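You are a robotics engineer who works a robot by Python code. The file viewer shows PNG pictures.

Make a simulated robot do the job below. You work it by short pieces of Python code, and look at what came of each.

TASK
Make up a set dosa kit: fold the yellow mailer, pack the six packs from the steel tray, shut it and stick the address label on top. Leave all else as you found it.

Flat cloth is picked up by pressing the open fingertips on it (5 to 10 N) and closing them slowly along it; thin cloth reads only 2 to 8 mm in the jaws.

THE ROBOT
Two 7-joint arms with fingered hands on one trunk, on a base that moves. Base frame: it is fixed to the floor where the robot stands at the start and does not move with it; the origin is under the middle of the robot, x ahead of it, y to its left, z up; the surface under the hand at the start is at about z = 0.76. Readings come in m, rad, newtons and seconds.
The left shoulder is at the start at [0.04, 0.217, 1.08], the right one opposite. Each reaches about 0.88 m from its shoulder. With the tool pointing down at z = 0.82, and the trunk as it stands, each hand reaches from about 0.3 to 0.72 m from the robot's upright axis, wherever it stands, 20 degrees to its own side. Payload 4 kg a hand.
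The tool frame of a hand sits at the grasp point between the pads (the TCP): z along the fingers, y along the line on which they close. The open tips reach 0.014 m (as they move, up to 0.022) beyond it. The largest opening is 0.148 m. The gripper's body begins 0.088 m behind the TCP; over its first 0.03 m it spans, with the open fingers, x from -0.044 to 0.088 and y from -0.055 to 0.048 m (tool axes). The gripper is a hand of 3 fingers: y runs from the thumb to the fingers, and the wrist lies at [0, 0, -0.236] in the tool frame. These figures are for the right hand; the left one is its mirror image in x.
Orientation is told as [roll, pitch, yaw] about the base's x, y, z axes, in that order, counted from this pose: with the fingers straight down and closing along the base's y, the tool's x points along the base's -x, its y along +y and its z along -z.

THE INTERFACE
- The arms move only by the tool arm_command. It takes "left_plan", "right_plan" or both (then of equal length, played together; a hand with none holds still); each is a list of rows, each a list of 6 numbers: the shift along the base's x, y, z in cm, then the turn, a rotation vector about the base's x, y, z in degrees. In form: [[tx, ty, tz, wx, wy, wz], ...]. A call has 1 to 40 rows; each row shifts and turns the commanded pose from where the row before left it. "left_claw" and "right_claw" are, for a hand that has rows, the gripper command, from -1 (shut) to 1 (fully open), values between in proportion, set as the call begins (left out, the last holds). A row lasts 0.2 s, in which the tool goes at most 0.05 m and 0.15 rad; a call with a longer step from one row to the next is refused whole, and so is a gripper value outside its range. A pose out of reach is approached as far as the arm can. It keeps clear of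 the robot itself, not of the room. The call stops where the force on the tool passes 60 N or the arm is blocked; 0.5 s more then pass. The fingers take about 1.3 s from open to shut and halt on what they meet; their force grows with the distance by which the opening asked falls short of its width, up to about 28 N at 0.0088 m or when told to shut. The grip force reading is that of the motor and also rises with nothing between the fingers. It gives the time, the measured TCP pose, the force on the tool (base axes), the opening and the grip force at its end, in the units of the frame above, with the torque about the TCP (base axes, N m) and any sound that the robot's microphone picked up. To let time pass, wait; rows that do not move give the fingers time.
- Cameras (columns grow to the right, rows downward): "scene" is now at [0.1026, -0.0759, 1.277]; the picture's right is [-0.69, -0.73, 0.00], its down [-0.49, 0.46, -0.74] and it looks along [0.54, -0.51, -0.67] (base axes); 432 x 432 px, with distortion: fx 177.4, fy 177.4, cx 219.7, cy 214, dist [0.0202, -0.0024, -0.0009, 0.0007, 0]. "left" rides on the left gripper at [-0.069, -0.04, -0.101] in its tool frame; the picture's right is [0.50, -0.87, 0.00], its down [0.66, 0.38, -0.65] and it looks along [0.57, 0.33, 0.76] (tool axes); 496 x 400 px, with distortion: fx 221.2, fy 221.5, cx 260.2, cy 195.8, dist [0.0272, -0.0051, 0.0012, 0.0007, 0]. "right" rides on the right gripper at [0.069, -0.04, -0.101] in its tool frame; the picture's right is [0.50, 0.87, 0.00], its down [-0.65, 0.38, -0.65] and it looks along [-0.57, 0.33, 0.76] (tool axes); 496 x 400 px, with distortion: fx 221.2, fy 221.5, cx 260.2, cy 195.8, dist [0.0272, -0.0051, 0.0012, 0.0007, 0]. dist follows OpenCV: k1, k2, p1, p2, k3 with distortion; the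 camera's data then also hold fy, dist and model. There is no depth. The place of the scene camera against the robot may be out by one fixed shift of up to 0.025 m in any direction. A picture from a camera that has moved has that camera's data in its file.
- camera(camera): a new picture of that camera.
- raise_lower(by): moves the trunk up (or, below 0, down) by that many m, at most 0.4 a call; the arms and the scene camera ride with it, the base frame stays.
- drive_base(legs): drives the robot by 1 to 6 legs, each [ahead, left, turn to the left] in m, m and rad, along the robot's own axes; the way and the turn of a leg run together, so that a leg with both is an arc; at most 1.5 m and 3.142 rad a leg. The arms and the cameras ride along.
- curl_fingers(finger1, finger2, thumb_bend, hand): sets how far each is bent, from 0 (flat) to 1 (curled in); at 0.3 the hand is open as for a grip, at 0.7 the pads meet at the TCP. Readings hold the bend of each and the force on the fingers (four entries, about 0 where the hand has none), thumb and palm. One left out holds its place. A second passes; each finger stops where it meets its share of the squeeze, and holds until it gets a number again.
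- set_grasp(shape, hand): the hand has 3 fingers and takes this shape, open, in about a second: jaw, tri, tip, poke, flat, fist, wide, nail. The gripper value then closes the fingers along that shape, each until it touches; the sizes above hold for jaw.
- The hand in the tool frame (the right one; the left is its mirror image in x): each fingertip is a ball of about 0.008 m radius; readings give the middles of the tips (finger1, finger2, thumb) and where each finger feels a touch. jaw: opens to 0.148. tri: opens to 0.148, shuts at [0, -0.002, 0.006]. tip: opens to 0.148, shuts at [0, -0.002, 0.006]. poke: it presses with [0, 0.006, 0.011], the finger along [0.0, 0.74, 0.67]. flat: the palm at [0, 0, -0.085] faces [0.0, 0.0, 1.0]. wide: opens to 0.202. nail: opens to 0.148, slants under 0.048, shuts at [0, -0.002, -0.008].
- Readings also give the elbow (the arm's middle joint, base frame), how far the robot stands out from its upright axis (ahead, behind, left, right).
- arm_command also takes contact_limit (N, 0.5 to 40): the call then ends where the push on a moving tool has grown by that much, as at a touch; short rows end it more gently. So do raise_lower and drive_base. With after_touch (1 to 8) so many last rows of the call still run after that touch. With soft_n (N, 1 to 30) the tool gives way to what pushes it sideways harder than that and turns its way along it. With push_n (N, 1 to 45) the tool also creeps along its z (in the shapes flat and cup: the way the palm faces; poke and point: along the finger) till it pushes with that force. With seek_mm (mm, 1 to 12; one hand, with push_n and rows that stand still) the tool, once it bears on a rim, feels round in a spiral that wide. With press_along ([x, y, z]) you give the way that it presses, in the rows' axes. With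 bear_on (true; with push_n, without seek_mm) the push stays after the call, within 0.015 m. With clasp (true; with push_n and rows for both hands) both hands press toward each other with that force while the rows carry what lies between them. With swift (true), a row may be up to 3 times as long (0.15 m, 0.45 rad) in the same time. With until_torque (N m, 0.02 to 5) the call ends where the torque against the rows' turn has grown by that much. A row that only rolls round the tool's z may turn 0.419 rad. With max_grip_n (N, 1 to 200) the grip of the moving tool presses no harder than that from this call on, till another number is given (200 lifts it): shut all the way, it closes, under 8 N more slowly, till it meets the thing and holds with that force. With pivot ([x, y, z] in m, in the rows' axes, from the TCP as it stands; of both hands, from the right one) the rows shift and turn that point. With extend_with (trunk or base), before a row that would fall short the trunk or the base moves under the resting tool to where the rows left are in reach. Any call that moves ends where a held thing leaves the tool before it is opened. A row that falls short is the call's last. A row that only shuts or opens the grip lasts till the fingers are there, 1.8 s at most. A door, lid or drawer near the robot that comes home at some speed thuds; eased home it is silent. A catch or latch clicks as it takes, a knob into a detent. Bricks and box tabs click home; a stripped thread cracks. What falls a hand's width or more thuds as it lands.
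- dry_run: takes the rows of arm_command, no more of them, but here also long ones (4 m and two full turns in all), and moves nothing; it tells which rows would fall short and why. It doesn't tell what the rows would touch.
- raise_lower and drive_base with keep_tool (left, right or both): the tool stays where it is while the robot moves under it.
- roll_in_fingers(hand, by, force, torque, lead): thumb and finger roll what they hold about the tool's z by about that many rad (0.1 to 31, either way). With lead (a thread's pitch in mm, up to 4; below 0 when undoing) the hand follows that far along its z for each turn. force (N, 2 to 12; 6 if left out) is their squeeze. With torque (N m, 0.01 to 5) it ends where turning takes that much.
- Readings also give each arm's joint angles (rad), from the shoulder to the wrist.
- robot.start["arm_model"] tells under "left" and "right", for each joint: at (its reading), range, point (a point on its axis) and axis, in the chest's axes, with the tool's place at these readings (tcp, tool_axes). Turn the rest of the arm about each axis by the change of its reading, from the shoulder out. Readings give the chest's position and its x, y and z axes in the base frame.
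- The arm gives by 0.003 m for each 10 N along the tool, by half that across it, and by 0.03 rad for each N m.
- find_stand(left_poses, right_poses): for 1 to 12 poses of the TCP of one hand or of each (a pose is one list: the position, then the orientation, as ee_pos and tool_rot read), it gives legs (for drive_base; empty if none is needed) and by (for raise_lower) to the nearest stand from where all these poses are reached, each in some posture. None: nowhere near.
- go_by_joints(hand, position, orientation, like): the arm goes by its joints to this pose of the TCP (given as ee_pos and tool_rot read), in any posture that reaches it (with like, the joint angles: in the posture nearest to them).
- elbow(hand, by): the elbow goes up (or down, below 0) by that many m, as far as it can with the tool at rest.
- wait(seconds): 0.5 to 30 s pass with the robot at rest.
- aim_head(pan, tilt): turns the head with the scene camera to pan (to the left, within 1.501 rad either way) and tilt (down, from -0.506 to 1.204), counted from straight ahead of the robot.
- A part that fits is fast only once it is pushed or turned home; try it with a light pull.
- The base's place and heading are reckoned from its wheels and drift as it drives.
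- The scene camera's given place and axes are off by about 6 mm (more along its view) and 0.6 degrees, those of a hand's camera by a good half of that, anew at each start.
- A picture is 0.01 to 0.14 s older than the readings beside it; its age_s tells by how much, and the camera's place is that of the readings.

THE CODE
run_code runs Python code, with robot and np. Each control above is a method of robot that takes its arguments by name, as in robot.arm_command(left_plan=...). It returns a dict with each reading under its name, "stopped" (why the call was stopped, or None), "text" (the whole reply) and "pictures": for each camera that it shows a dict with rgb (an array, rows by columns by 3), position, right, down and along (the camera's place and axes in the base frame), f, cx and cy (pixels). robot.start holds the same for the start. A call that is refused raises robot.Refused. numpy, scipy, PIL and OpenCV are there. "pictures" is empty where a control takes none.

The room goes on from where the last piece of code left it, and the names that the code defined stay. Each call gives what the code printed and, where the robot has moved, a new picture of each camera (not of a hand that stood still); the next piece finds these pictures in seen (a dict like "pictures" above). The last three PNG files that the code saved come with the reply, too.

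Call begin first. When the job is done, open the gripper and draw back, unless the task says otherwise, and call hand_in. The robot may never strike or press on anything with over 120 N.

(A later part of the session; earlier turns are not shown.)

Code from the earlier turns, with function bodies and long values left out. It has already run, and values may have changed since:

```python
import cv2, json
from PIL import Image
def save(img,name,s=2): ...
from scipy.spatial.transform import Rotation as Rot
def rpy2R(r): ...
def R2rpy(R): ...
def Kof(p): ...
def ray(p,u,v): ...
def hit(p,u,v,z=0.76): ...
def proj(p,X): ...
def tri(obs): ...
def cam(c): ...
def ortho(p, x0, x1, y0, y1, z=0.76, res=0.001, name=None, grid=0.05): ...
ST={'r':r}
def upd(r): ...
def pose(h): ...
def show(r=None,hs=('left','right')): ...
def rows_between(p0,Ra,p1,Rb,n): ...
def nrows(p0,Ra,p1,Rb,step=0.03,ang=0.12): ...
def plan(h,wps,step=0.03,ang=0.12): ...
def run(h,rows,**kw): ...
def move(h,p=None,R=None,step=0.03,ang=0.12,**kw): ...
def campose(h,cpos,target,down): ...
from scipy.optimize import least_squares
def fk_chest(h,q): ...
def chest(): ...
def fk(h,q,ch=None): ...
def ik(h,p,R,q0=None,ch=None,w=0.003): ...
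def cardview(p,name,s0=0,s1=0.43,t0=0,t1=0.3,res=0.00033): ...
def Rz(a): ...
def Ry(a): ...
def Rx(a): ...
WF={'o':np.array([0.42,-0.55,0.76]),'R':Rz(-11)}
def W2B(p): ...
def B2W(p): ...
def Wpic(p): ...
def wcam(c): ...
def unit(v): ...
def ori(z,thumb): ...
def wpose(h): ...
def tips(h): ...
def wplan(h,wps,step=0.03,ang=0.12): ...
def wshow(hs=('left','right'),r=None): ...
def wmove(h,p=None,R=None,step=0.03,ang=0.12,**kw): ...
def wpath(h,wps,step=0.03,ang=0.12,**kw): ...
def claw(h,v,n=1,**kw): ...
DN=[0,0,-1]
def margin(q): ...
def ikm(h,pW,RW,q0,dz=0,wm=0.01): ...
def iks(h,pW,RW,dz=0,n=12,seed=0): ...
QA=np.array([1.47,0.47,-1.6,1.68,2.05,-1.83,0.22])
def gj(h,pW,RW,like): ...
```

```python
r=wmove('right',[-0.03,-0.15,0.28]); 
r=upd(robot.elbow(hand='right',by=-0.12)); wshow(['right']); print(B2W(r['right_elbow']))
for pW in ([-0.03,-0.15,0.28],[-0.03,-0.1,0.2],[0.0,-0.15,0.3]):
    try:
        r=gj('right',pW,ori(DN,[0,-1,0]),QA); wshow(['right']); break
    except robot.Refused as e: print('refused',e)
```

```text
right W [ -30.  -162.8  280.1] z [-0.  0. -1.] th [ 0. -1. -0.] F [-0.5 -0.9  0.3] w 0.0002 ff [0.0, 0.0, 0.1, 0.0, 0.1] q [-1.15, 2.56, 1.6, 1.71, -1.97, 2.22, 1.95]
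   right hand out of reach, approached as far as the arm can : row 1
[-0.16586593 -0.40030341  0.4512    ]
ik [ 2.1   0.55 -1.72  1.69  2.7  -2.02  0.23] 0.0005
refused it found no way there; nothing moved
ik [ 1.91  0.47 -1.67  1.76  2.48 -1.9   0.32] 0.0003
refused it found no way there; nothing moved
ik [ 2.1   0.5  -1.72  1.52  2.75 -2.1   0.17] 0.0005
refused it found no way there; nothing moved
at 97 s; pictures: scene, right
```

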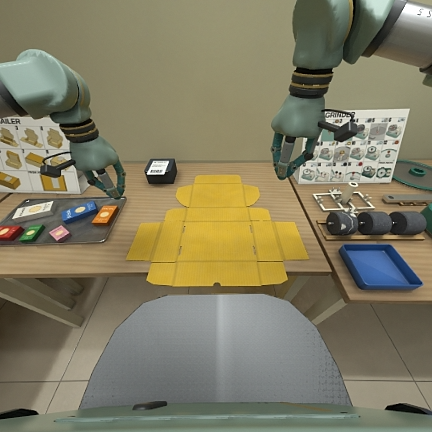

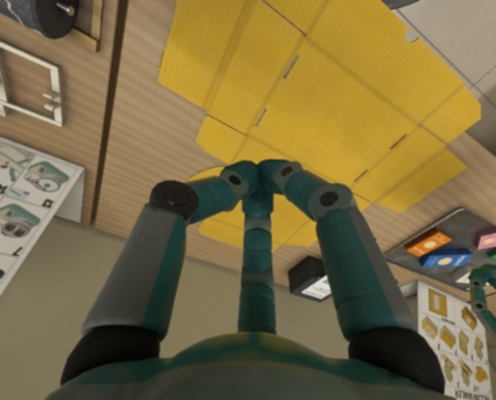

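```python
q0=np.array(ST['r']['right_joint angles'])
qs=[q0,np.array([-0.3,2.3,0.3,1.9,-1.4,1.4,1.7]),np.array([1.0,1.57,-0.8,2.0,-1.3,1.2,1.5]),np.array([2.2,0.8,-1.7,1.9,-1.0,1.0,1.2]),np.array([2.1,0.7,-1.75,1.7,0.8,0,0.6]),np.array([2.13,0.7,-1.78,1.7,2.71,-2.06,0.11])]
for a,b in zip(qs[:-1],qs[1:]):
    for t in (0,0.33,0.66,1):
        p_,R_,pts=fk('right',a+(b-a)*t); print(t,B2W(p_).round(2),(WF['R'].T@R_)[:,2].round(2),'elbow',B2W(pts[3]).round(2))
    print()
```

```text
0 [-0.03 -0.16  0.28] [ 0. -0. -1.] elbow [-0.16 -0.4   0.45]
0.33 [-0.03 -0.23  0.28] [ 0.06 -0.11 -0.99] elbow [-0.22 -0.43  0.51]
0.66 [-0.04 -0.32  0.27] [ 0.09 -0.11 -0.99] elbow [-0.28 -0.46  0.54]
1 [-0.07 -0.39  0.26] [ 0.13 -0.02 -0.99] elbow [-0.36 -0.49  0.55]

0 [-0.07 -0.39  0.26] [ 0.13 -0.02 -0.99] elbow [-0.36 -0.49  0.55]
0.33 [-0.11 -0.45  0.26] [ 0.3   0.18 -0.94] elbow [-0.45 -0.55  0.49]
0.66 [-0.1  -0.43  0.23] [ 0.41  0.43 -0.81] elbow [-0.47 -0.58  0.4 ]
1 [-0.07 -0.34  0.23] [ 0.4   0.66 -0.64] elbow [-0.43 -0.59  0.33]

0 [-0.07 -0.34  0.23] [ 0.4   0.66 -0.64] elbow [-0.43 -0.59  0.33]
0.33 [-0.04 -0.24  0.28] [ 0.3   0.82 -0.49] elbow [-0.34 -0.57  0.31]
0.66 [-0.04 -0.13  0.35] [ 0.16  0.86 -0.48] elbow [-0.26 -0.53  0.37]
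1 [-0.06 -0.04  0.4 ] [ 0.12  0.79 -0.6 ] elbow [-0.23 -0.46  0.48]

0 [-0.06 -0.04  0.4 ] [ 0.12  0.79 -0.6 ] elbow [-0.23 -0.46  0.48]
0.33 [-0.05  0.    0.48] [ 0.06  0.97 -0.23] elbow [-0.22 -0.45  0.48]
0.66 [0.01 0.01 0.54] [0.24 0.97 0.08] elbow [-0.21 -0.44  0.47]
1 [ 0.1  -0.02  0.54] [0.54 0.83 0.11] elbow [-0.2  -0.43  0.47]

0 [ 0.1  -0.02  0.54] [0.54 0.83 0.11] elbow [-0.2  -0.43  0.47]
0.33 [ 0.16 -0.1   0.44] [ 0.79  0.52 -0.31] elbow [-0.2  -0.43  0.47]
0.66 [ 0.1  -0.16  0.32] [ 0.52  0.25 -0.82] elbow [-0.2  -0.43  0.47]
1 [-0.03 -0.22  0.28] [-0.  0. -1.] elbow [-0.2  -0.43  0.47]
at 97 s; pictures: none, as the robot has not moved
```

```python
def goq(h,q):
    p_,R_,_=fk(h,q); R_=Rot.from_matrix(R_).as_matrix()
    return upd(robot.go_by_joints(hand=h,position=list(map(float,p_)),orientation=list(map(float,R2rpy(R_))),like=list(map(float,q))))
for q_ in qs[1:]:
    try:
        r=goq('right',q_); wshow(['right'])
        if r['stopped']: break
    except robot.Refused as e: print('refused',e); break
```

```text
right W [ -70.6 -390.9  256.8] z [ 0.13 -0.01 -0.99] th [-0.03 -1.    0.01] F [ 0.4 -0.6 -0.9] w 0.0002 ff [0.0, 0.0, 0.0, 0.0, 0.0] q [-0.3, 2.29, 0.33, 1.91, -1.42, 1.43, 1.7]
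right W [ -75.2 -345.5  226. ] z [ 0.41  0.66 -0.64] th [ 0.23 -0.75 -0.62] F [ 0.4 -1.  -0.1] w 0.0002 ff [0.0, 0.0, 0.1, 0.0, 0.0] q [0.8, 1.58, -0.59, 2.02, -1.3, 1.19, 1.51]
right W [-62.6 -43.8 395.3] z [ 0.12  0.79 -0.6 ] th [ 0.92 -0.31 -0.23] F [ 0.   0.4 -0.4] w 0.0002 ff [0.0, 0.0, 0.1, 0.1, 0.0] q [2.21, 0.8, -1.69, 1.91, -1.01, 1.01, 1.22]
right W [102.5 -23.9 531.7] z [0.54 0.83 0.11] th [ 0.52 -0.22 -0.83] F [ 1.2  0.2 -0.4] w 0.0002 ff [0.0, 0.0, 0.1, 0.1, 0.0] q [2.1, 0.7, -1.74, 1.72, 0.54, -0.02, 0.87]
right W [ -28.  -220.4  273.7] z [-0.01  0.01 -1.  ] th [-0.01 -1.   -0.01] F [0.6 0.3 0.4] w 0.0002 ff [0.0, 0.1, 0.0, 0.0, 0.0] q [2.15, 0.7, -1.8, 1.71, 2.72, -2.04, 0.11]
at 115 s; pictures: scene, right
```

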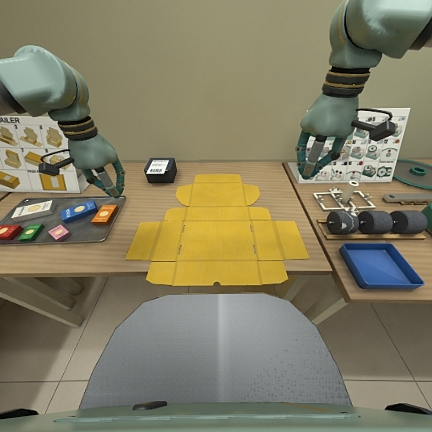

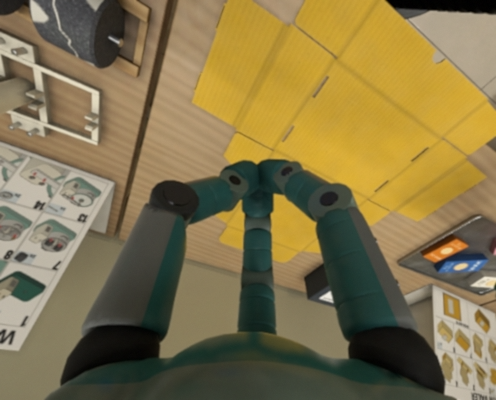

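```python
PIC={}
r=wmove('left',[0.0,0.12,0.16],ori(DN,[0,1,0]),left_claw=1); r=claw('left',1,3); PIC['l1']=wcam('left'); wshow(['left'])
r=wmove('left',[0.22,0.10,0.16],ori([0.3,0,-1],[0,1,0])); PIC['l2']=wcam('left'); wshow(['left'])
r=wmove('left',[-0.02,0.17,0.12],ori(DN,[0.87,0.5,0])); PIC['l3']=wcam('left'); wshow(['left'])
ortho(PIC['l1'],-0.2,0.3,-0.33,0.33,z=0.003,res=0.0005,name='a.png')
ortho(PIC['l2'],0.0,0.45,-0.33,0.33,z=0.003,res=0.0005,name='b.png')
ortho(PIC['l3'],-0.2,0.3,-0.33,0.33,z=0.003,res=0.0005,name='c.png')
```

```text
left W [  1.5 119.8 160. ] z [-0.  0. -1.] th [0.01 1.   0.  ] F [0.7 0.5 1.1] w 0.1466 ff [0.1, 0.0, 0.0, 0.0, 0.1] q [1.84, 0.51, -1.72, 1.7, 2.4, -1.86, 0.18]
   left_mean force : [0.22, 0.33, -0.14]
   right_mean force : [0.3, 0.28, -0.02]
   left joints allow a turn about the tool's z of : [3.84, -3.491]
left W [219.3 100.8 159. ] z [ 0.29  0.01 -0.96] th [-0.    1.    0.01] F [ 0.1 -0.1  0.5] w 0.1466 ff [0.0, 0.0, 0.0, 0.1, 0.0] q [1.68, 0.15, -1.54, 0.76, 1.96, -1.72, -0.43]
   left joints allow a turn about the tool's z of : [2.618, -3.665]
left W [-20.4 171.1 120.3] z [-0.01 -0.   -1.  ] th [ 0.87  0.5  -0.  ] F [ 0.5 -0.  -1.6] w 0.1466 ff [0.0, 0.0, 0.0, 0.0, 0.0] q [1.64, 0.68, -1.53, 1.84, 2.31, -2.0, -0.78]
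   left joints allow a turn about the tool's z of : [2.793, -4.363]
at 124 s; pictures: scene, left, a.png, b.png, c.png
```

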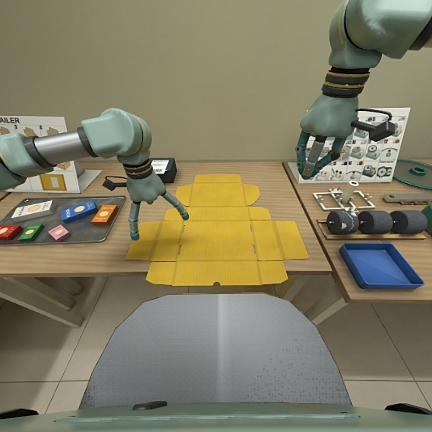

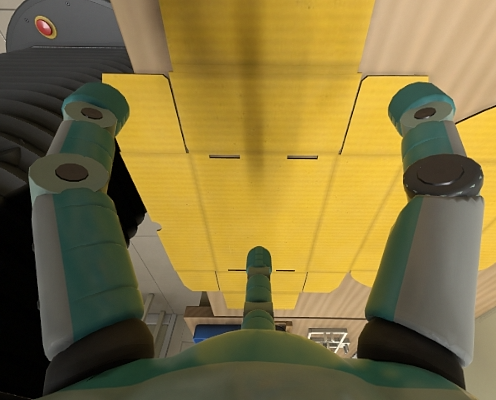

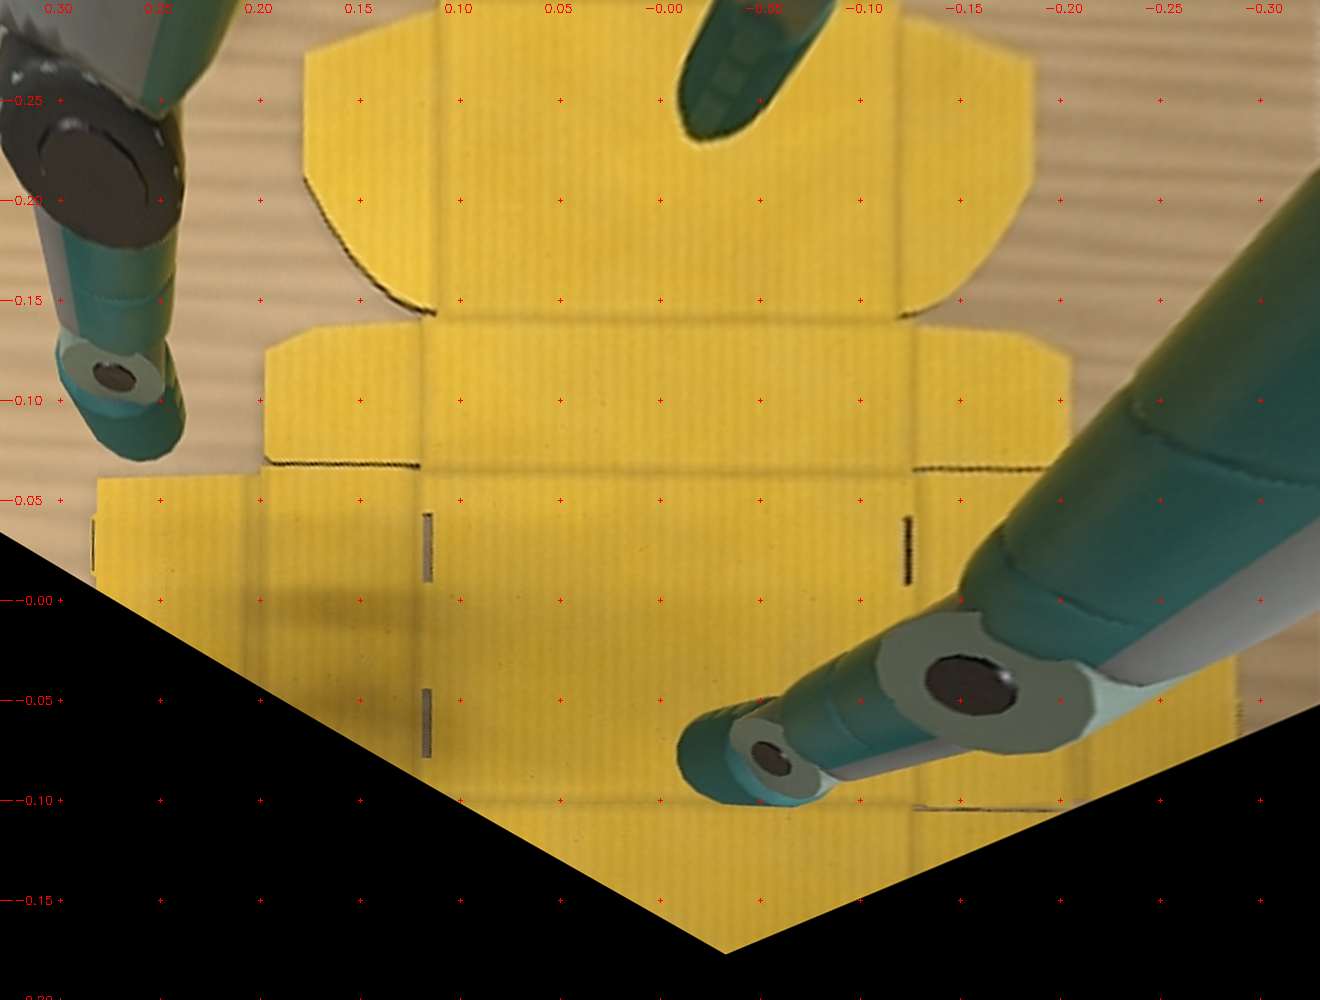

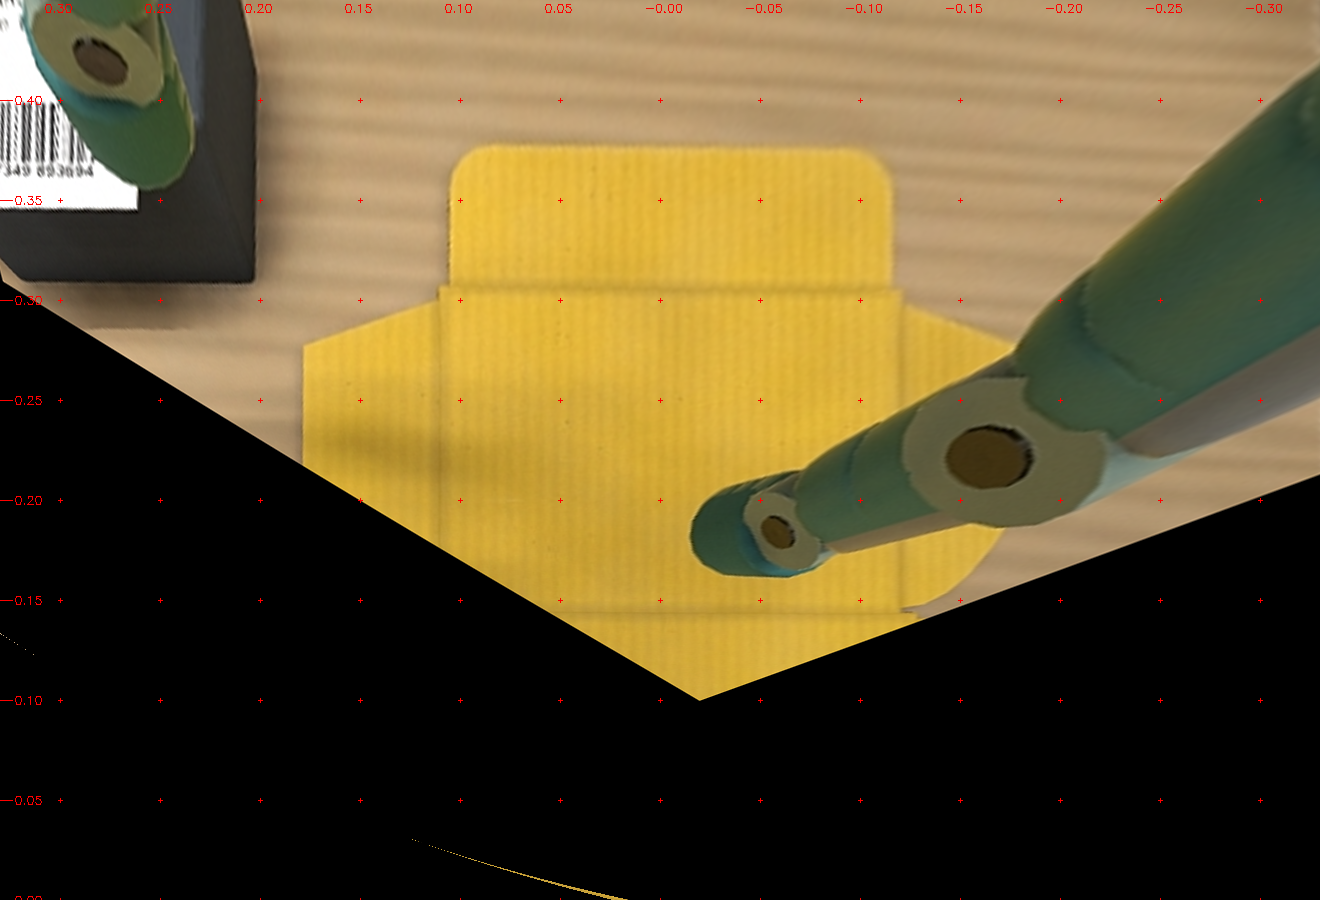

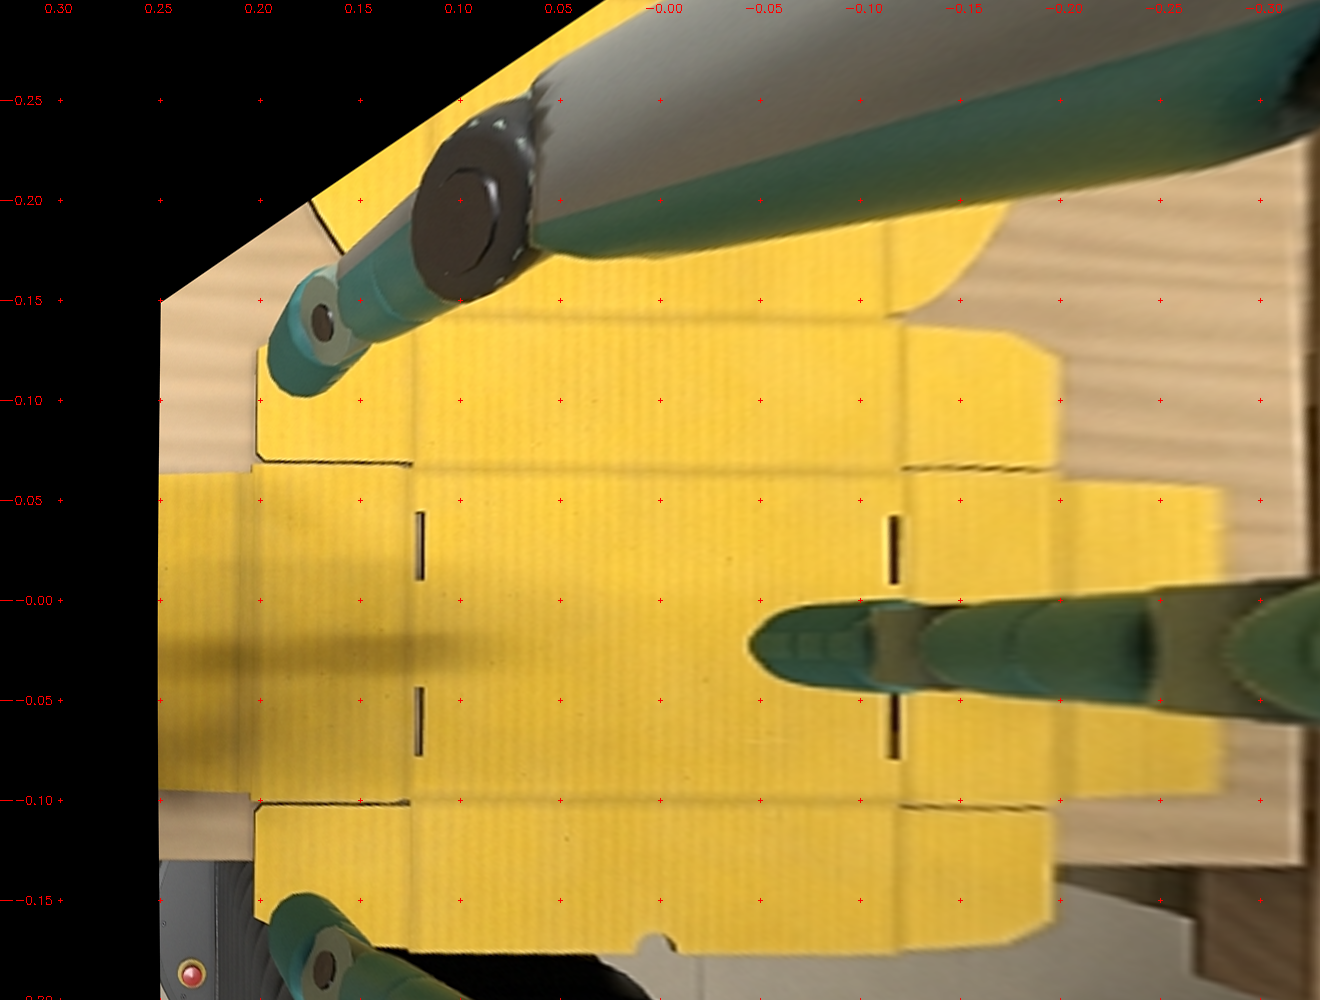

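```python
CAL={'left':[PIC['l1'],PIC['l3']],'right':[],'scene':[]}
def thd(a): return [np.cos(np.radians(a)),np.sin(np.radians(a)),0]
for pW,a in (([-0.03,0.0,0.17],120),([0.03,0.03,0.17],-30),([0.03,0.05,0.17],-70),([-0.02,0.06,0.2],0),([-0.06,0.04,0.2],160)):
    r=wmove('left',None if a==120 else pW,None); r=wmove('left',pW,ori(DN,thd(a))) if a not in(-30,160) else wpath('left',[(pW,ori(DN,thd(60))),(pW,ori(DN,thd(a)))])
    wshow(['left']); r=upd(robot.wait(seconds=0.5)); CAL['left'].append(wcam('left'))
r=wmove('left',[0.0,0.28,0.2],ori(DN,thd(90)))
for pW,a in (([0,-0.12,0.17],-90),([-0.03,0.0,0.17],-120),([-0.02,-0.15,0.15],-30),([0.03,-0.03,0.17],30),([0.03,-0.05,0.17],70),([-0.02,-0.06,0.2],0),([-0.06,-0.04,0.2],-160)):
    r=wmove('right',pW,ori(DN,thd(a)),right_claw=1) if a!=-160 else wpath('right',[(pW,ori(DN,thd(-60))),(pW,ori(DN,thd(a)))])
    wshow(['right']); r=upd(robot.wait(seconds=0.5)); CAL['right'].append(wcam('right'))
r=wmove('right',[-0.03,-0.24,0.25],ori(DN,thd(-90)))
for pan,tilt in ((0.4,0.8),(-0.4,0.8),(0,0.55),(0,1.1),(0,0.85)):
    r=upd(robot.aim_head(pan=pan,tilt=tilt)); r=upd(robot.wait(seconds=0.5)); CAL['scene'].append(wcam('scene'))
ims=[ortho(p,-0.12,0.1,-0.17,0.17,z=0.003,res=0.001,grid=0) for c in CAL for p in CAL[c]]
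ims+= [np.zeros_like(ims[0])]*(20-len(ims))
Image.fromarray(np.vstack([np.hstack(ims[i:i+4]) for i in range(0,20,4)])).save('a.png')
```

```text
left W [-31.   -2.7 170. ] z [-0.  0. -1.] th [-0.5   0.86  0.  ] F [-0.9 -0.3  0.1] w 0.1466 ff [0.1, 0.0, 0.1, 0.0, 0.1] q [2.0, 0.21, -1.88, 1.65, 2.46, -1.6, 0.76]
   left joints allow a turn about the tool's z of : [4.538, -2.793]
left W [ 29.3  31.2 168.4] z [-0.01 -0.   -1.  ] th [ 0.87 -0.5  -0.01] F [-0.2 -0.4 -0.6] w 0.1466 ff [0.1, 0.0, 0.1, 0.0, 0.0] q [1.59, 0.24, -1.29, 1.44, 2.44, -2.36, -1.59]
   left joints allow a turn about the tool's z of : [1.745, -5.411]
left W [ 30.   49.4 170.5] z [ 0.01 -0.   -1.  ] th [ 0.34 -0.94  0.  ] F [-0.  -0.4 -0.1] w 0.1466 ff [0.0, 0.1, 0.0, 0.0, 0.0] q [1.59, 0.29, -1.26, 1.48, 2.46, -2.4, -2.27]
   left joints allow a turn about the tool's z of : [1.047, -6.283]
left W [-17.9  60.6 200.5] z [-0.01  0.   -1.  ] th [ 1.   -0.   -0.01] F [0.1 0.2 0.3] w 0.1466 ff [0.0, 0.1, 0.0, 0.1, 0.0] q [1.89, 0.38, -1.62, 1.67, 2.52, -1.98, -1.21]
   left joints allow a turn about the tool's z of : [2.443, -4.887]
left W [-59.9  40.4 200.4] z [-0.    0.01 -1.  ] th [-0.94  0.34  0.  ] F [-1.3  0.8 -0.1] w 0.1466 ff [0.0, 0.1, 0.0, 0.0, 0.0] q [2.28, 0.26, -2.12, 1.8, 2.62, -1.39, 1.25]
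   left joints allow a turn about the tool's z of : [5.236, -2.094]
right W [  -0.7 -118.   169.5] z [ 0.  0. -1.] th [ 0.01 -1.   -0.  ] F [-0.5 -0.3  0.1] w 0.148 ff [0.0, 0.0, 0.0, 0.0, 0.0] q [1.9, 0.48, -1.76, 1.7, 2.42, -1.81, 0.18]
   right joints allow a turn about the tool's z of : [3.491, -3.84]
right W [-29.9   0.5 171.6] z [-0. -0. -1.] th [-0.5  -0.87  0.  ] F [ 1.2  1.3 -0.4] w 0.148 ff [0.1, 0.0, 0.1, 0.0, 0.0] q [2.0, 0.18, -1.87, 1.62, 2.47, -1.61, 0.77]
   right joints allow a turn about the tool's z of : [2.793, -4.538]
right W [ -20.1 -149.8  150.3] z [-0.01  0.   -1.  ] th [ 0.87 -0.5  -0.01] F [-0.3  0.4 -0.6] w 0.148 ff [0.0, 0.0, 0.1, 0.0, 0.0] q [1.72, 0.59, -1.54, 1.82, 2.39, -2.02, -0.7]
   right joints allow a turn about the tool's z of : [4.363, -2.793]
right W [ 30.4 -29.1 169.5] z [-0.    0.01 -1.  ] th [0.86 0.5  0.  ] F [-0.5 -0.1  0.4] w 0.148 ff [0.0, 0.1, 0.0, 0.1, 0.0] q [1.6, 0.21, -1.3, 1.41, 2.42, -2.33, -1.6]
   right joints allow a turn about the tool's z of : [5.411, -1.745]
right W [ 30.  -51.1 169.2] z [-0.  0. -1.] th [0.34 0.94 0.  ] F [ 0.1  0.3 -0.3] w 0.148 ff [0.1, 0.0, 0.0, 0.0, 0.0] q [1.53, 0.25, -1.21, 1.46, 2.45, -2.47, -2.21]
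   right joints allow a turn about the tool's z of : [6.109, -1.047]
right W [-20.3 -58.5 201.3] z [ 0. -0. -1.] th [1. 0. 0.] F [ 0.4  0.5 -0.4] w 0.148 ff [0.0, 0.0, 0.0, 0.0, 0.0] q [1.81, 0.36, -1.56, 1.69, 2.46, -2.01, -1.13]
   right joints allow a turn about the tool's z of : [4.887, -2.443]
right W [-58.5 -40.9 200.5] z [-0. -0. -1.] th [-0.94 -0.34  0.  ] F [-0.3 -1.2 -0.2] w 0.148 ff [0.0, 0.0, 0.0, 0.1, 0.0] q [2.23, 0.23, -2.11, 1.81, 2.55, -1.34, 1.3]
   right joints allow a turn about the tool's z of : [2.094, -5.411]
at 187 s; pictures: scene, right, left, a.png
```

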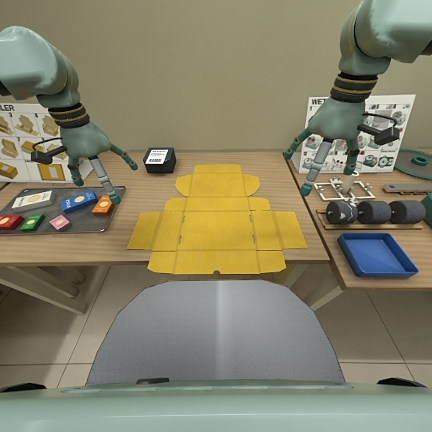

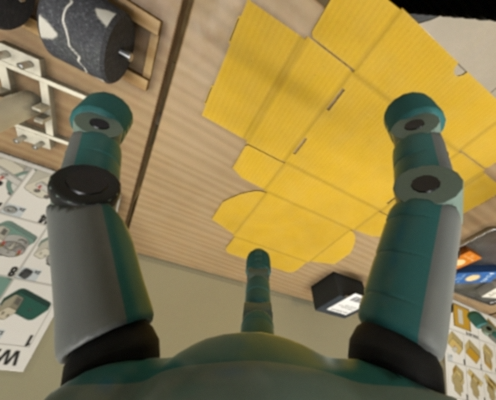

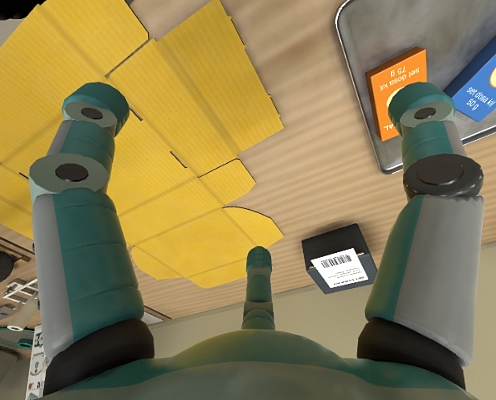

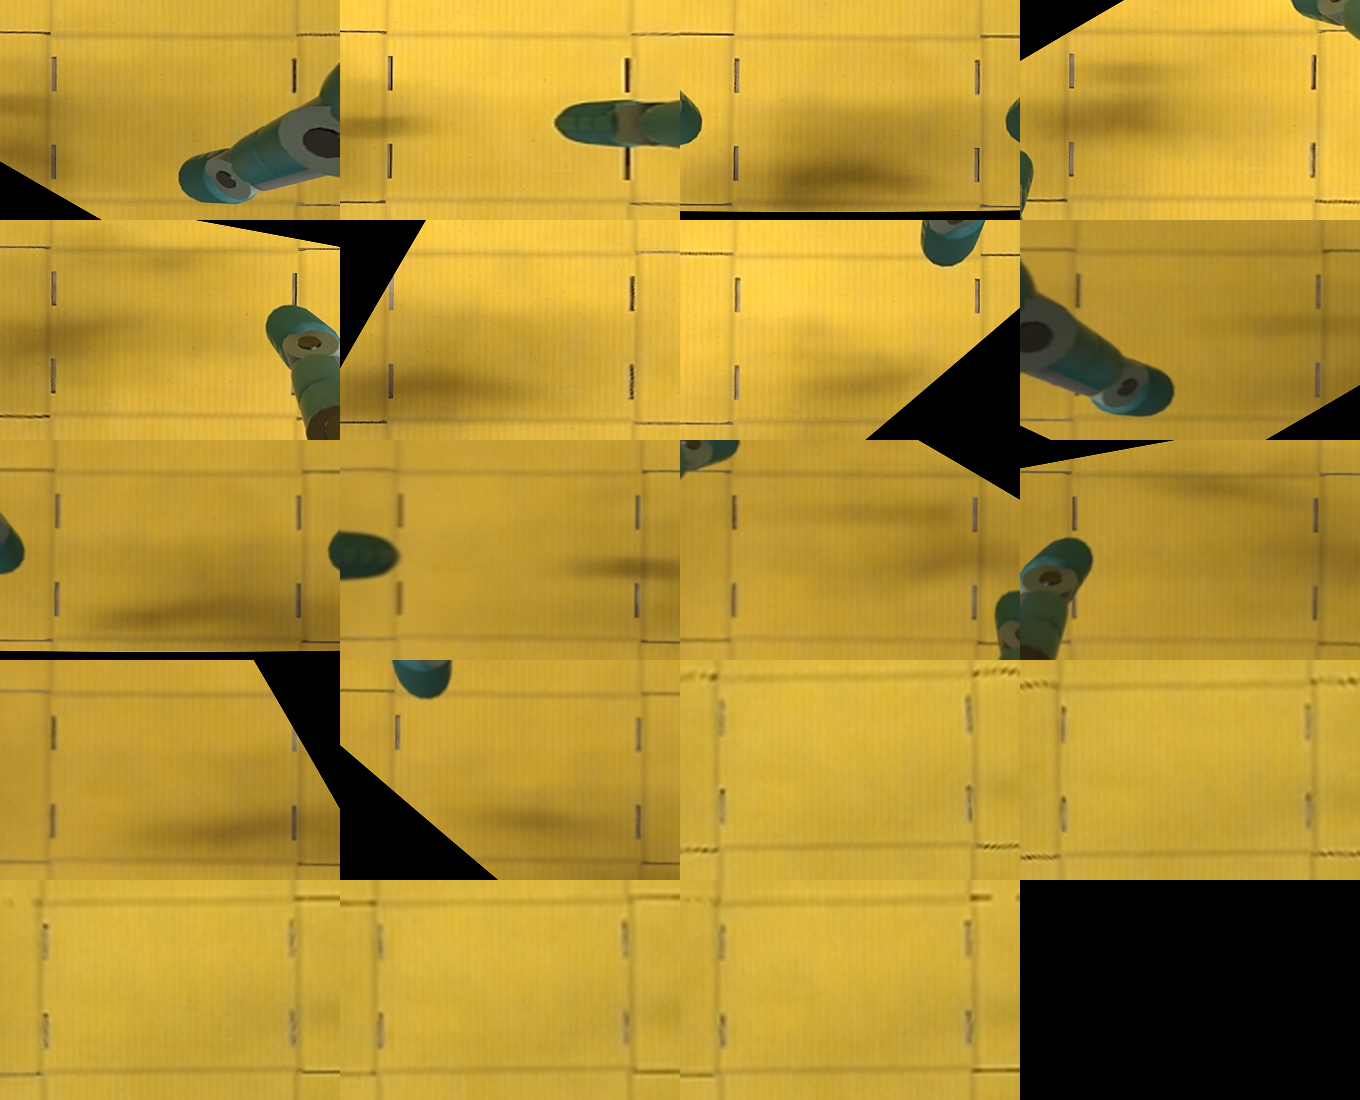

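```python
from scipy import ndimage as ndi
SL0=np.array([[0.026,0.117],[-0.061,0.117],[0.026,-0.122],[-0.061,-0.122]])
OBS=[]
for c in CAL:
    for p in CAL[c]:
        for k,(x,y) in enumerate(SL0):
            if c=='scene': x+=0.012;y+=0.008
            res=0.0005; im=ortho(p,x-0.035,x+0.035,y-0.022,y+0.022,z=0.003,res=res,grid=0).astype(float)
            if ((im[...,0]<im[...,1]+2).mean()>0.004): continue
            yl=(im[...,0]+im[...,1])/2-im[...,2]; d=np.median(yl)-yl
            f=ndi.uniform_filter(d,(68,8)); i,j=np.unravel_index(f.argmax(),f.shape)
            sub=d[max(i-42,0):i+43,max(j-8,0):j+9]; w=np.clip(sub-0.35*f.max(),0,0.5*f.max()); ci,cj=ndi.center_of_mass(w); ci+=max(i-42,0); cj+=max(j-8,0)
            X=np.array([x+0.035-ci*res,y+0.022-cj*res,0.003]); OBS.append((c,p,k,proj(p,X)[0],X))
print(len(OBS))
def corr(p,v):
    C=np.stack([p['right'],p['down'],p['along']],1); q=dict(p); q['position']=p['position']+C@v[:3]
    C2=C@Rot.from_rotvec(v[3:]).as_matrix(); q['right'],q['down'],q['along']=C2.T; return q
IDX={'left':0,'right':6,'scene':12}
def f(v):
    out=[]
    for c,p,k,uv,X in OBS:
        q=corr(p,v[IDX[c]:IDX[c]+6])
        if c=='scene': q['position']=q['position']+v[26:29]
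        H=hit(q,*uv,z=0.003); out+=list((H[:2]-v[18+2*k:20+2*k])/0.001)
    out+=list(v[0:3]/0.003)+list(v[3:6]/0.006)+list(v[6:9]/0.003)+list(v[9:12]/0.006)+list(v[12:15]/0.006)+list(v[15:18]/0.01)+list(v[26:29]/0.012)
    return np.array(out)
v0=np.r_[np.zeros(18),SL0.ravel(),0,0,0]; s=least_squares(f,v0); V=s.x
print(np.std(f(v0)[:2*len(OBS)]),np.std(s.fun[:2*len(OBS)]))
for c in IDX: print(c,(V[IDX[c]:IDX[c]+3]*1000).round(1),np.degrees(V[IDX[c]+3:IDX[c]+6]).round(2))
print(V[26:29],V[18:26].reshape(4,2))
def fix(p,c):
    q=corr(p,V[IDX[c]:IDX[c]+6])
    if c=='scene': q['position']=q['position']+V[26:29]
    return q
def wcam(c): return fix(Wpic(cam(c)),c)
```

```text
56
6.143904277324626 0.5165649512694596
left [ 1.3  2.  -1.7] [-0.32 -0.01  0.04]
right [ 1.3  0.7 -4.2] [ 0.01  0.03 -0.02]
scene [-0.9  5.4 -1.6] [0.41 0.09 0.85]
[-0.00791517 -0.01085311 -0.0041446 ] [[ 0.02852209  0.11669135]
 [-0.06092366  0.11713291]
 [ 0.02626245 -0.12773876]
 [-0.06208731 -0.12716963]]
at 187 s; pictures: none, as the robot has not moved
```

```python
def meanF(h,t=0.6):
    r=upd(robot.wait(seconds=t)); return WF['R'].T@np.array(r[h+'_mean force'])
r=claw('left',-1,1)
for xy in ([0.10,0.28],[-0.017,0.05]):
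    r=wmove('left',xy+[0.04],ori(DN,thd(90)))
    r=wmove('left',xy+[0.021],step=0.01)
    for i in range(10):
        r=run('left',[[0,0,-0.1,0,0,0]]); F=meanF('left'); print(xy,(wpose('left')[0]*1000).round(1),F.round(1),(tips('left')[:,2]*1000).round(1),ST['r']['left_finger forces'][:3])
        if F[2]>3.5: break
    r=wmove('left',xy+[0.05])
```

```text
[0.1, 0.28] [100.6 280.7  20.2] [ 0.1 -0.1 -0.1] [14.9 14.  14.4] [0.0, 0.0, 0.0]
[0.1, 0.28] [101.1 280.8  20.1] [-0.2 -0.4  0.1] [14.8 13.9 14.3] [0.1, 0.0, 0.0]
[0.1, 0.28] [ 99.7 279.8  18.8] [0.1 0.1 0.1] [13.5 12.6 13. ] [0.0, 0.1, 0.0]
[0.1, 0.28] [100.8 279.9  17.6] [-0.2  0.4 -0.1] [12.3 11.4 11.8] [0.1, 0.1, 0.0]
[0.1, 0.28] [ 99.9 281.1  16. ] [ 0.1 -0.   0.1] [10.7  9.8 10.2] [0.0, 0.0, 0.0]
[0.1, 0.28] [ 99.6 280.4  16.3] [-0.2 -0.1  0.2] [11.  10.1 10.5] [0.0, 0.1, 0.1]
[0.1, 0.28] [ 99.8 280.4  15.8] [-0.2  0.1  2.3] [10.5  9.6 10. ] [0.0, 0.1, 0.0]
[0.1, 0.28] [ 99.7 280.3  15.8] [0.5 0.2 3.1] [10.5  9.6 10. ] [0.0, 0.0, 0.0]
[0.1, 0.28] [101.1 279.9  15.8] [-0.8  0.5  5.1] [10.5  9.6 10. ] [0.0, 0.1, 0.0]
[-0.017, 0.05] [-16.1  50.5  22.6] [0.2 0.2 0.1] [17.3 16.4 16.8] [0.0, 0.0, 0.0]
[-0.017, 0.05] [-16.   51.1  19.7] [ 0.1  0.  -0.4] [14.4 13.5 13.9] [0.0, 0.0, 0.0]
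[-0.017, 0.05] [-16.8  51.4  18.1] [ 0.1 -0.   0.3] [12.8 11.9 12.3] [0.0, 0.0, 0.0]
[-0.017, 0.05] [-16.8  51.5  18. ] [-0.  -0.4  2.5] [12.7 11.8 12.2] [0.1, 0.0, 0.0]
[-0.017, 0.05] [-16.8  51.5  17.9] [-0.6  0.   5.2] [12.6 11.7 12.1] [0.1, 0.0, 0.0]
at 216 s; pictures: scene, left
```

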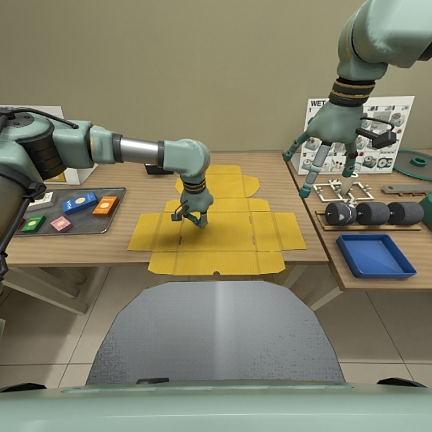

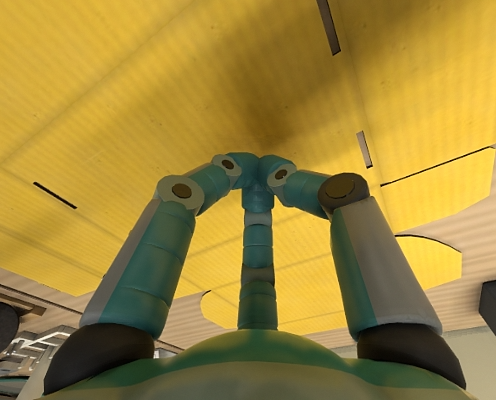

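```python
def unW(p):
    q=dict(p); q['position']=W2B(p['position'])
    for k in('right','down','along'): q[k]=WF['R']@p[k]
    return q
keep=[unW(fix(p,'left')) for p in (CAL['left'][0],PIC['l2'],CAL['left'][1],CAL['left'][5])]
o=W2B([-0.0171,-0.0053,0.001]); WF['o']=o; WF['R']=Rz(-11.4); print(WF)
keep=[Wpic(p) for p in keep]
a=ortho(keep[0],-0.18,0.42,-0.31,0.31,z=0.002,res=0.0005,grid=0.05); b=ortho(keep[1],-0.18,0.42,-0.31,0.31,z=0.002,res=0.0005,grid=0.05); c=ortho(keep[2],-0.18,0.42,-0.31,0.31,z=0.002,res=0.0005,grid=0.05)
a[:400]=b[:400]; a[880:]=c[880:]
Image.fromarray(a).save('a.png')
```

```text
{'o': array([ 0.40220289, -0.55193979,  0.761     ]), 'R': array([[ 0.98027117,  0.19765734,  0.        ],
       [-0.19765734,  0.98027117, -0.        ],
       [-0.        ,  0.        ,  1.        ]])}
at 216 s; pictures: a.png
```

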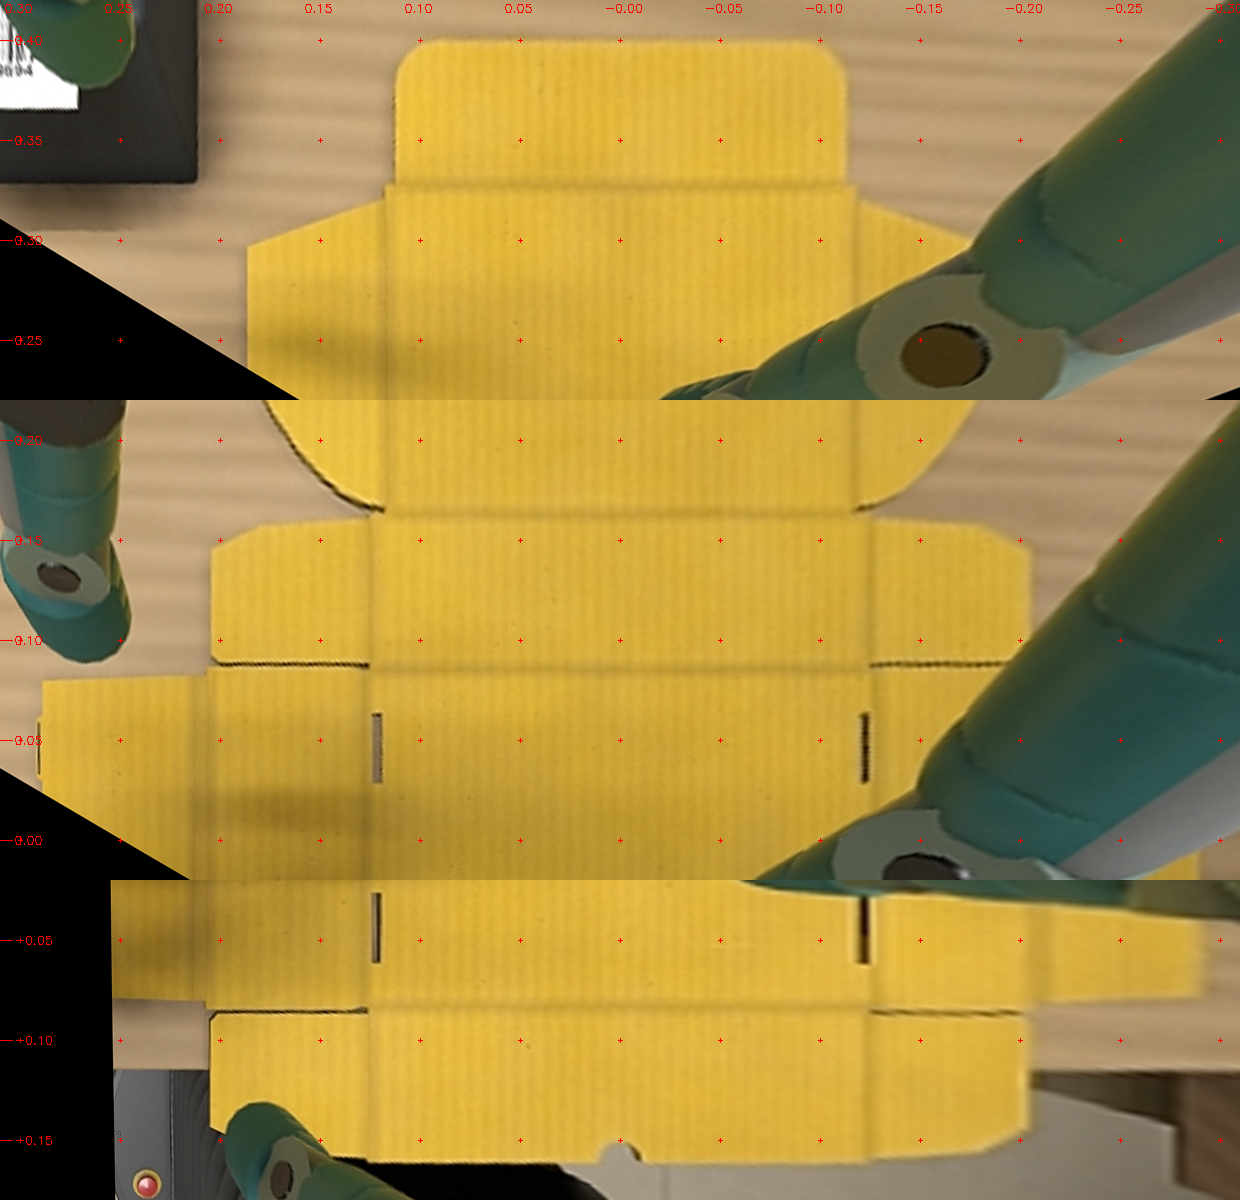

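```python
def look(h,cpos,target,down=(0,0,1),**kw):
    p,R=campose(h,np.array(cpos,float),target,down); return wmove(h,p,R,**kw)
r=wmove('left',[-0.01,0.15,0.15],left_claw=1)
r=look('left',[0.0,0.17,0.26],[0.0,-0.1,0.16],down=(0,0,1)); wshow(['left'])
r=wmove('right',[0.0,-0.08,0.16],ori(DN,thd(-180+0.01)),right_claw=-1); r=claw('right',-1,3); wshow(['right'])
def planeview(p,o,eu,ev,u0,u1,v0,v1,res=0.0004,grid=0.01):
    us=np.arange(u0,u1,res); vs=np.arange(v1,v0,-res); Vv,U=np.meshgrid(vs,us,indexing='ij')
    P=np.array(o)+U.reshape(-1,1)*np.array(eu)+Vv.reshape(-1,1)*np.array(ev); uv=proj(p,P).reshape(U.shape+(2,)).astype(np.float32)
    im=np.ascontiguousarray(cv2.remap(p['rgb'],uv[...,0],uv[...,1],cv2.INTER_CUBIC))
    if grid:
        for a in np.arange(np.ceil(u0/grid),u1/grid):
            for b in np.arange(np.ceil(v0/grid),v1/grid):
                cv2.circle(im,(int((a*grid-u0)/res),int((v1-b*grid)/res)),2 if (a%5==0 and b%5==0) else 1,(255,0,0) if (a or b) else (255,255,255),-1)
    return im
def prof():
    p,R=wpose('right'); print(ST['r']['right_fingertips']); return planeview(wcam('left'),p,R[:,1],-R[:,2],-0.1,0.07,-0.03,0.14)
ims=[prof()]
r=claw('right',0,6); ims.append(prof())
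r=upd(robot.set_grasp(hand='right',shape='poke')); r=upd(robot.wait(seconds=1)); ims.append(prof())
r=upd(robot.set_grasp(hand='right',shape='flat')); r=upd(robot.wait(seconds=1)); ims.append(prof())
r=upd(robot.set_grasp(hand='right',shape='nail')); r=claw('right',-0.6,8); ims.append(prof())
r=claw('right',-1,6); ims.append(prof())
Image.fromarray(np.vstack([np.hstack(ims[:3]),np.hstack(ims[3:])])).save('a.png')
```

```text
left W [  0.5  50.5 209.5] z [ 0.   -0.48 -0.87] th [ 0.87  0.44 -0.24] F [-0.   0.2 -0.4] w 0.148 ff [0.0, 0.1, 0.1, 0.1, 0.0] q [1.64, 0.62, -1.36, 1.8, 2.34, -1.59, -0.97]
   left joints allow a turn about the tool's z of : [2.793, -4.712]
right W [ -2.1 -77.1 159.8] z [-0.  0. -1.] th [-1. -0.  0.] F [-0.3 -0.2  0.7] w 0.0173 ff [0.1, 0.1, 0.0, 0.1, 0.1] q [2.14, 0.31, -2.15, 1.74, 2.47, -1.36, 1.55]
   left_mean force : [0.05, 0.18, 0.06]
   right_mean force : [-0.06, -0.26, -0.12]
   right joints allow a turn about the tool's z of : [1.92, -5.585]
[[0.015, 0.008, 0.0062], [-0.0143, 0.0087, 0.0056], [-0.0002, -0.0165, 0.0065]]
[[0.0394, 0.0225, 0.0059], [-0.0378, 0.0224, 0.006], [-0.0006, -0.0443, 0.0055]]
[[0.0171, 0.0099, -0.0319], [-0.0156, 0.0088, -0.0334], [0.0, 0.0002, 0.0059]]
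[[0.0137, 0.0115, 0.0146], [-0.0153, 0.0085, 0.0151], [0.0001, 0.0344, -0.0113]]
[[0.0203, 0.0115, -0.0079], [-0.0209, 0.0119, -0.0087], [0.0003, -0.0232, -0.0079]]
[[0.0069, 0.003, -0.0091], [-0.0048, 0.0031, -0.0083], [-0.0004, -0.006, -0.0095]]
at 239 s; pictures: scene, right, left, a.png
```

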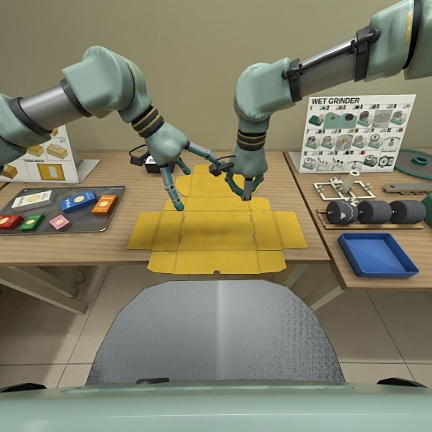

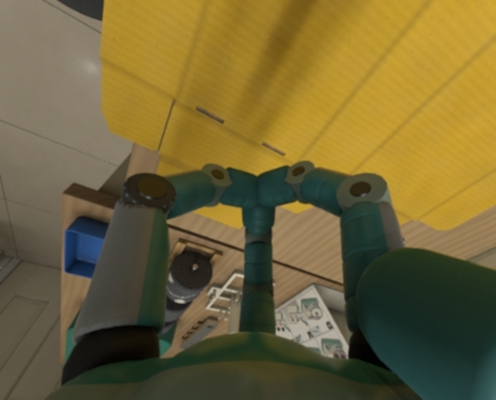

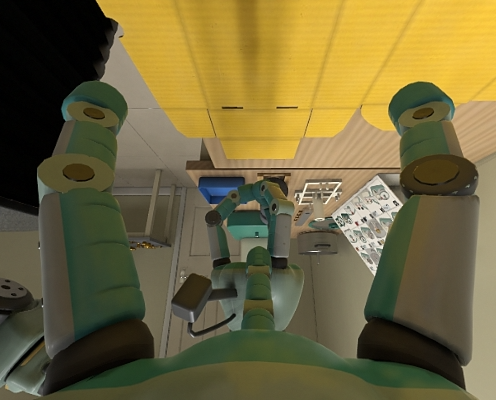

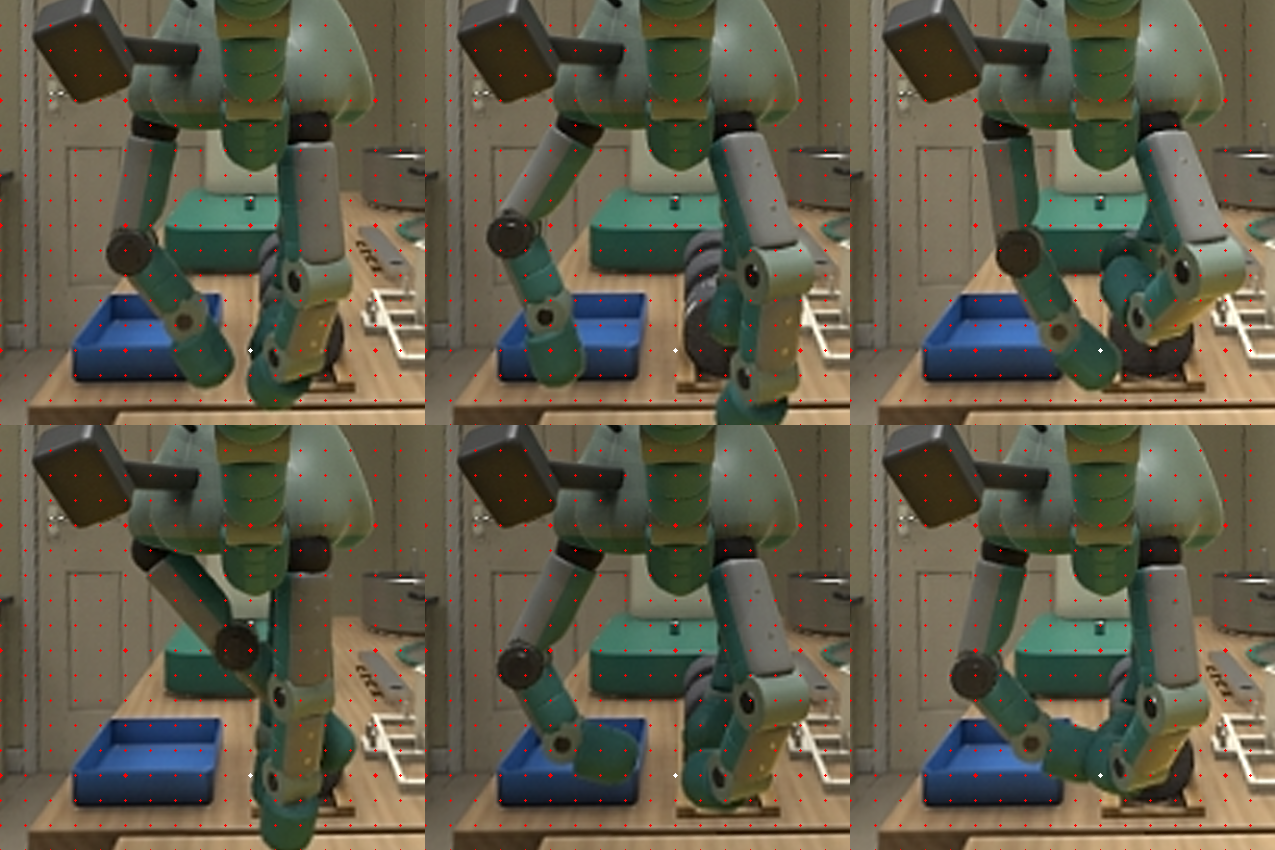

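```python
r=wmove('right',[-0.03,-0.17,0.17])
r=upd(robot.set_grasp(hand='right',shape='poke'))
r=wmove('left',[0.015,0.075,0.12],ori(DN,thd(90)),left_claw=-1); r=claw('left',-1,4)
r=wmove('left',[0.015,0.075,0.02],step=0.02)
def bear(h,n=10,k=5,**kw):
    return upd(robot.arm_command(**{h+'_plan':[[0]*6]*k},push_n=n,bear_on=True,**kw))
r=bear('left',12); wshow(['left'])
TH=np.array([0,0.001,0.005])
def tcp_for(P,R,off=TH): return np.array(P,float)-R@off
Rf=ori([0.64,0,-0.77],[-1,0,0])
rows=wplan('right',[(tcp_for([-0.19,-0.05,0.06],Rf),Rf),(tcp_for([-0.19,-0.05,-0.012],Rf),Rf)])
print(robot.dry_run(right_plan=rows)['text'])
```

```text
left W [13.9 74.1 16.7] z [ 0. -0. -1.] th [ 0.  1. -0.] F [-1.8  1.5 13. ] w 0.0 ff [0.1, 0.0, 0.0, 0.1, 0.0] q [1.65, 0.37, -1.89, 1.66, 2.05, -1.51, 0.13]
   left_mean force : [-1.48, 1.09, 9.36]
   left_still pressing with : 12
   right_mean force : [0.01, 0.14, 0.03]
   left joints allow a turn about the tool's z of : [3.316, -3.316]
right hand would fall short: row 5, 6, 7, 8 (row 5: joint 4 at its end (1 is at the shoulder); short by 0.023 m and 0.07 rad; no clear posture reaches the last pose from here; it does with the base -0.071 m ahead and -0.071 to the left and the trunk moved by -0.15; it does with the tool turned by [-0.105, 0.209, -0.122] rad about the base axes; with extend_with the robot looks for a place from which the rows are in reach)
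right fingertips at the last pose, as now bent (base frame): [[0.193, -0.542, 0.783], [0.186, -0.574, 0.784], [0.206, -0.562, 0.748]]
at 250 s; pictures: scene, right, left
```

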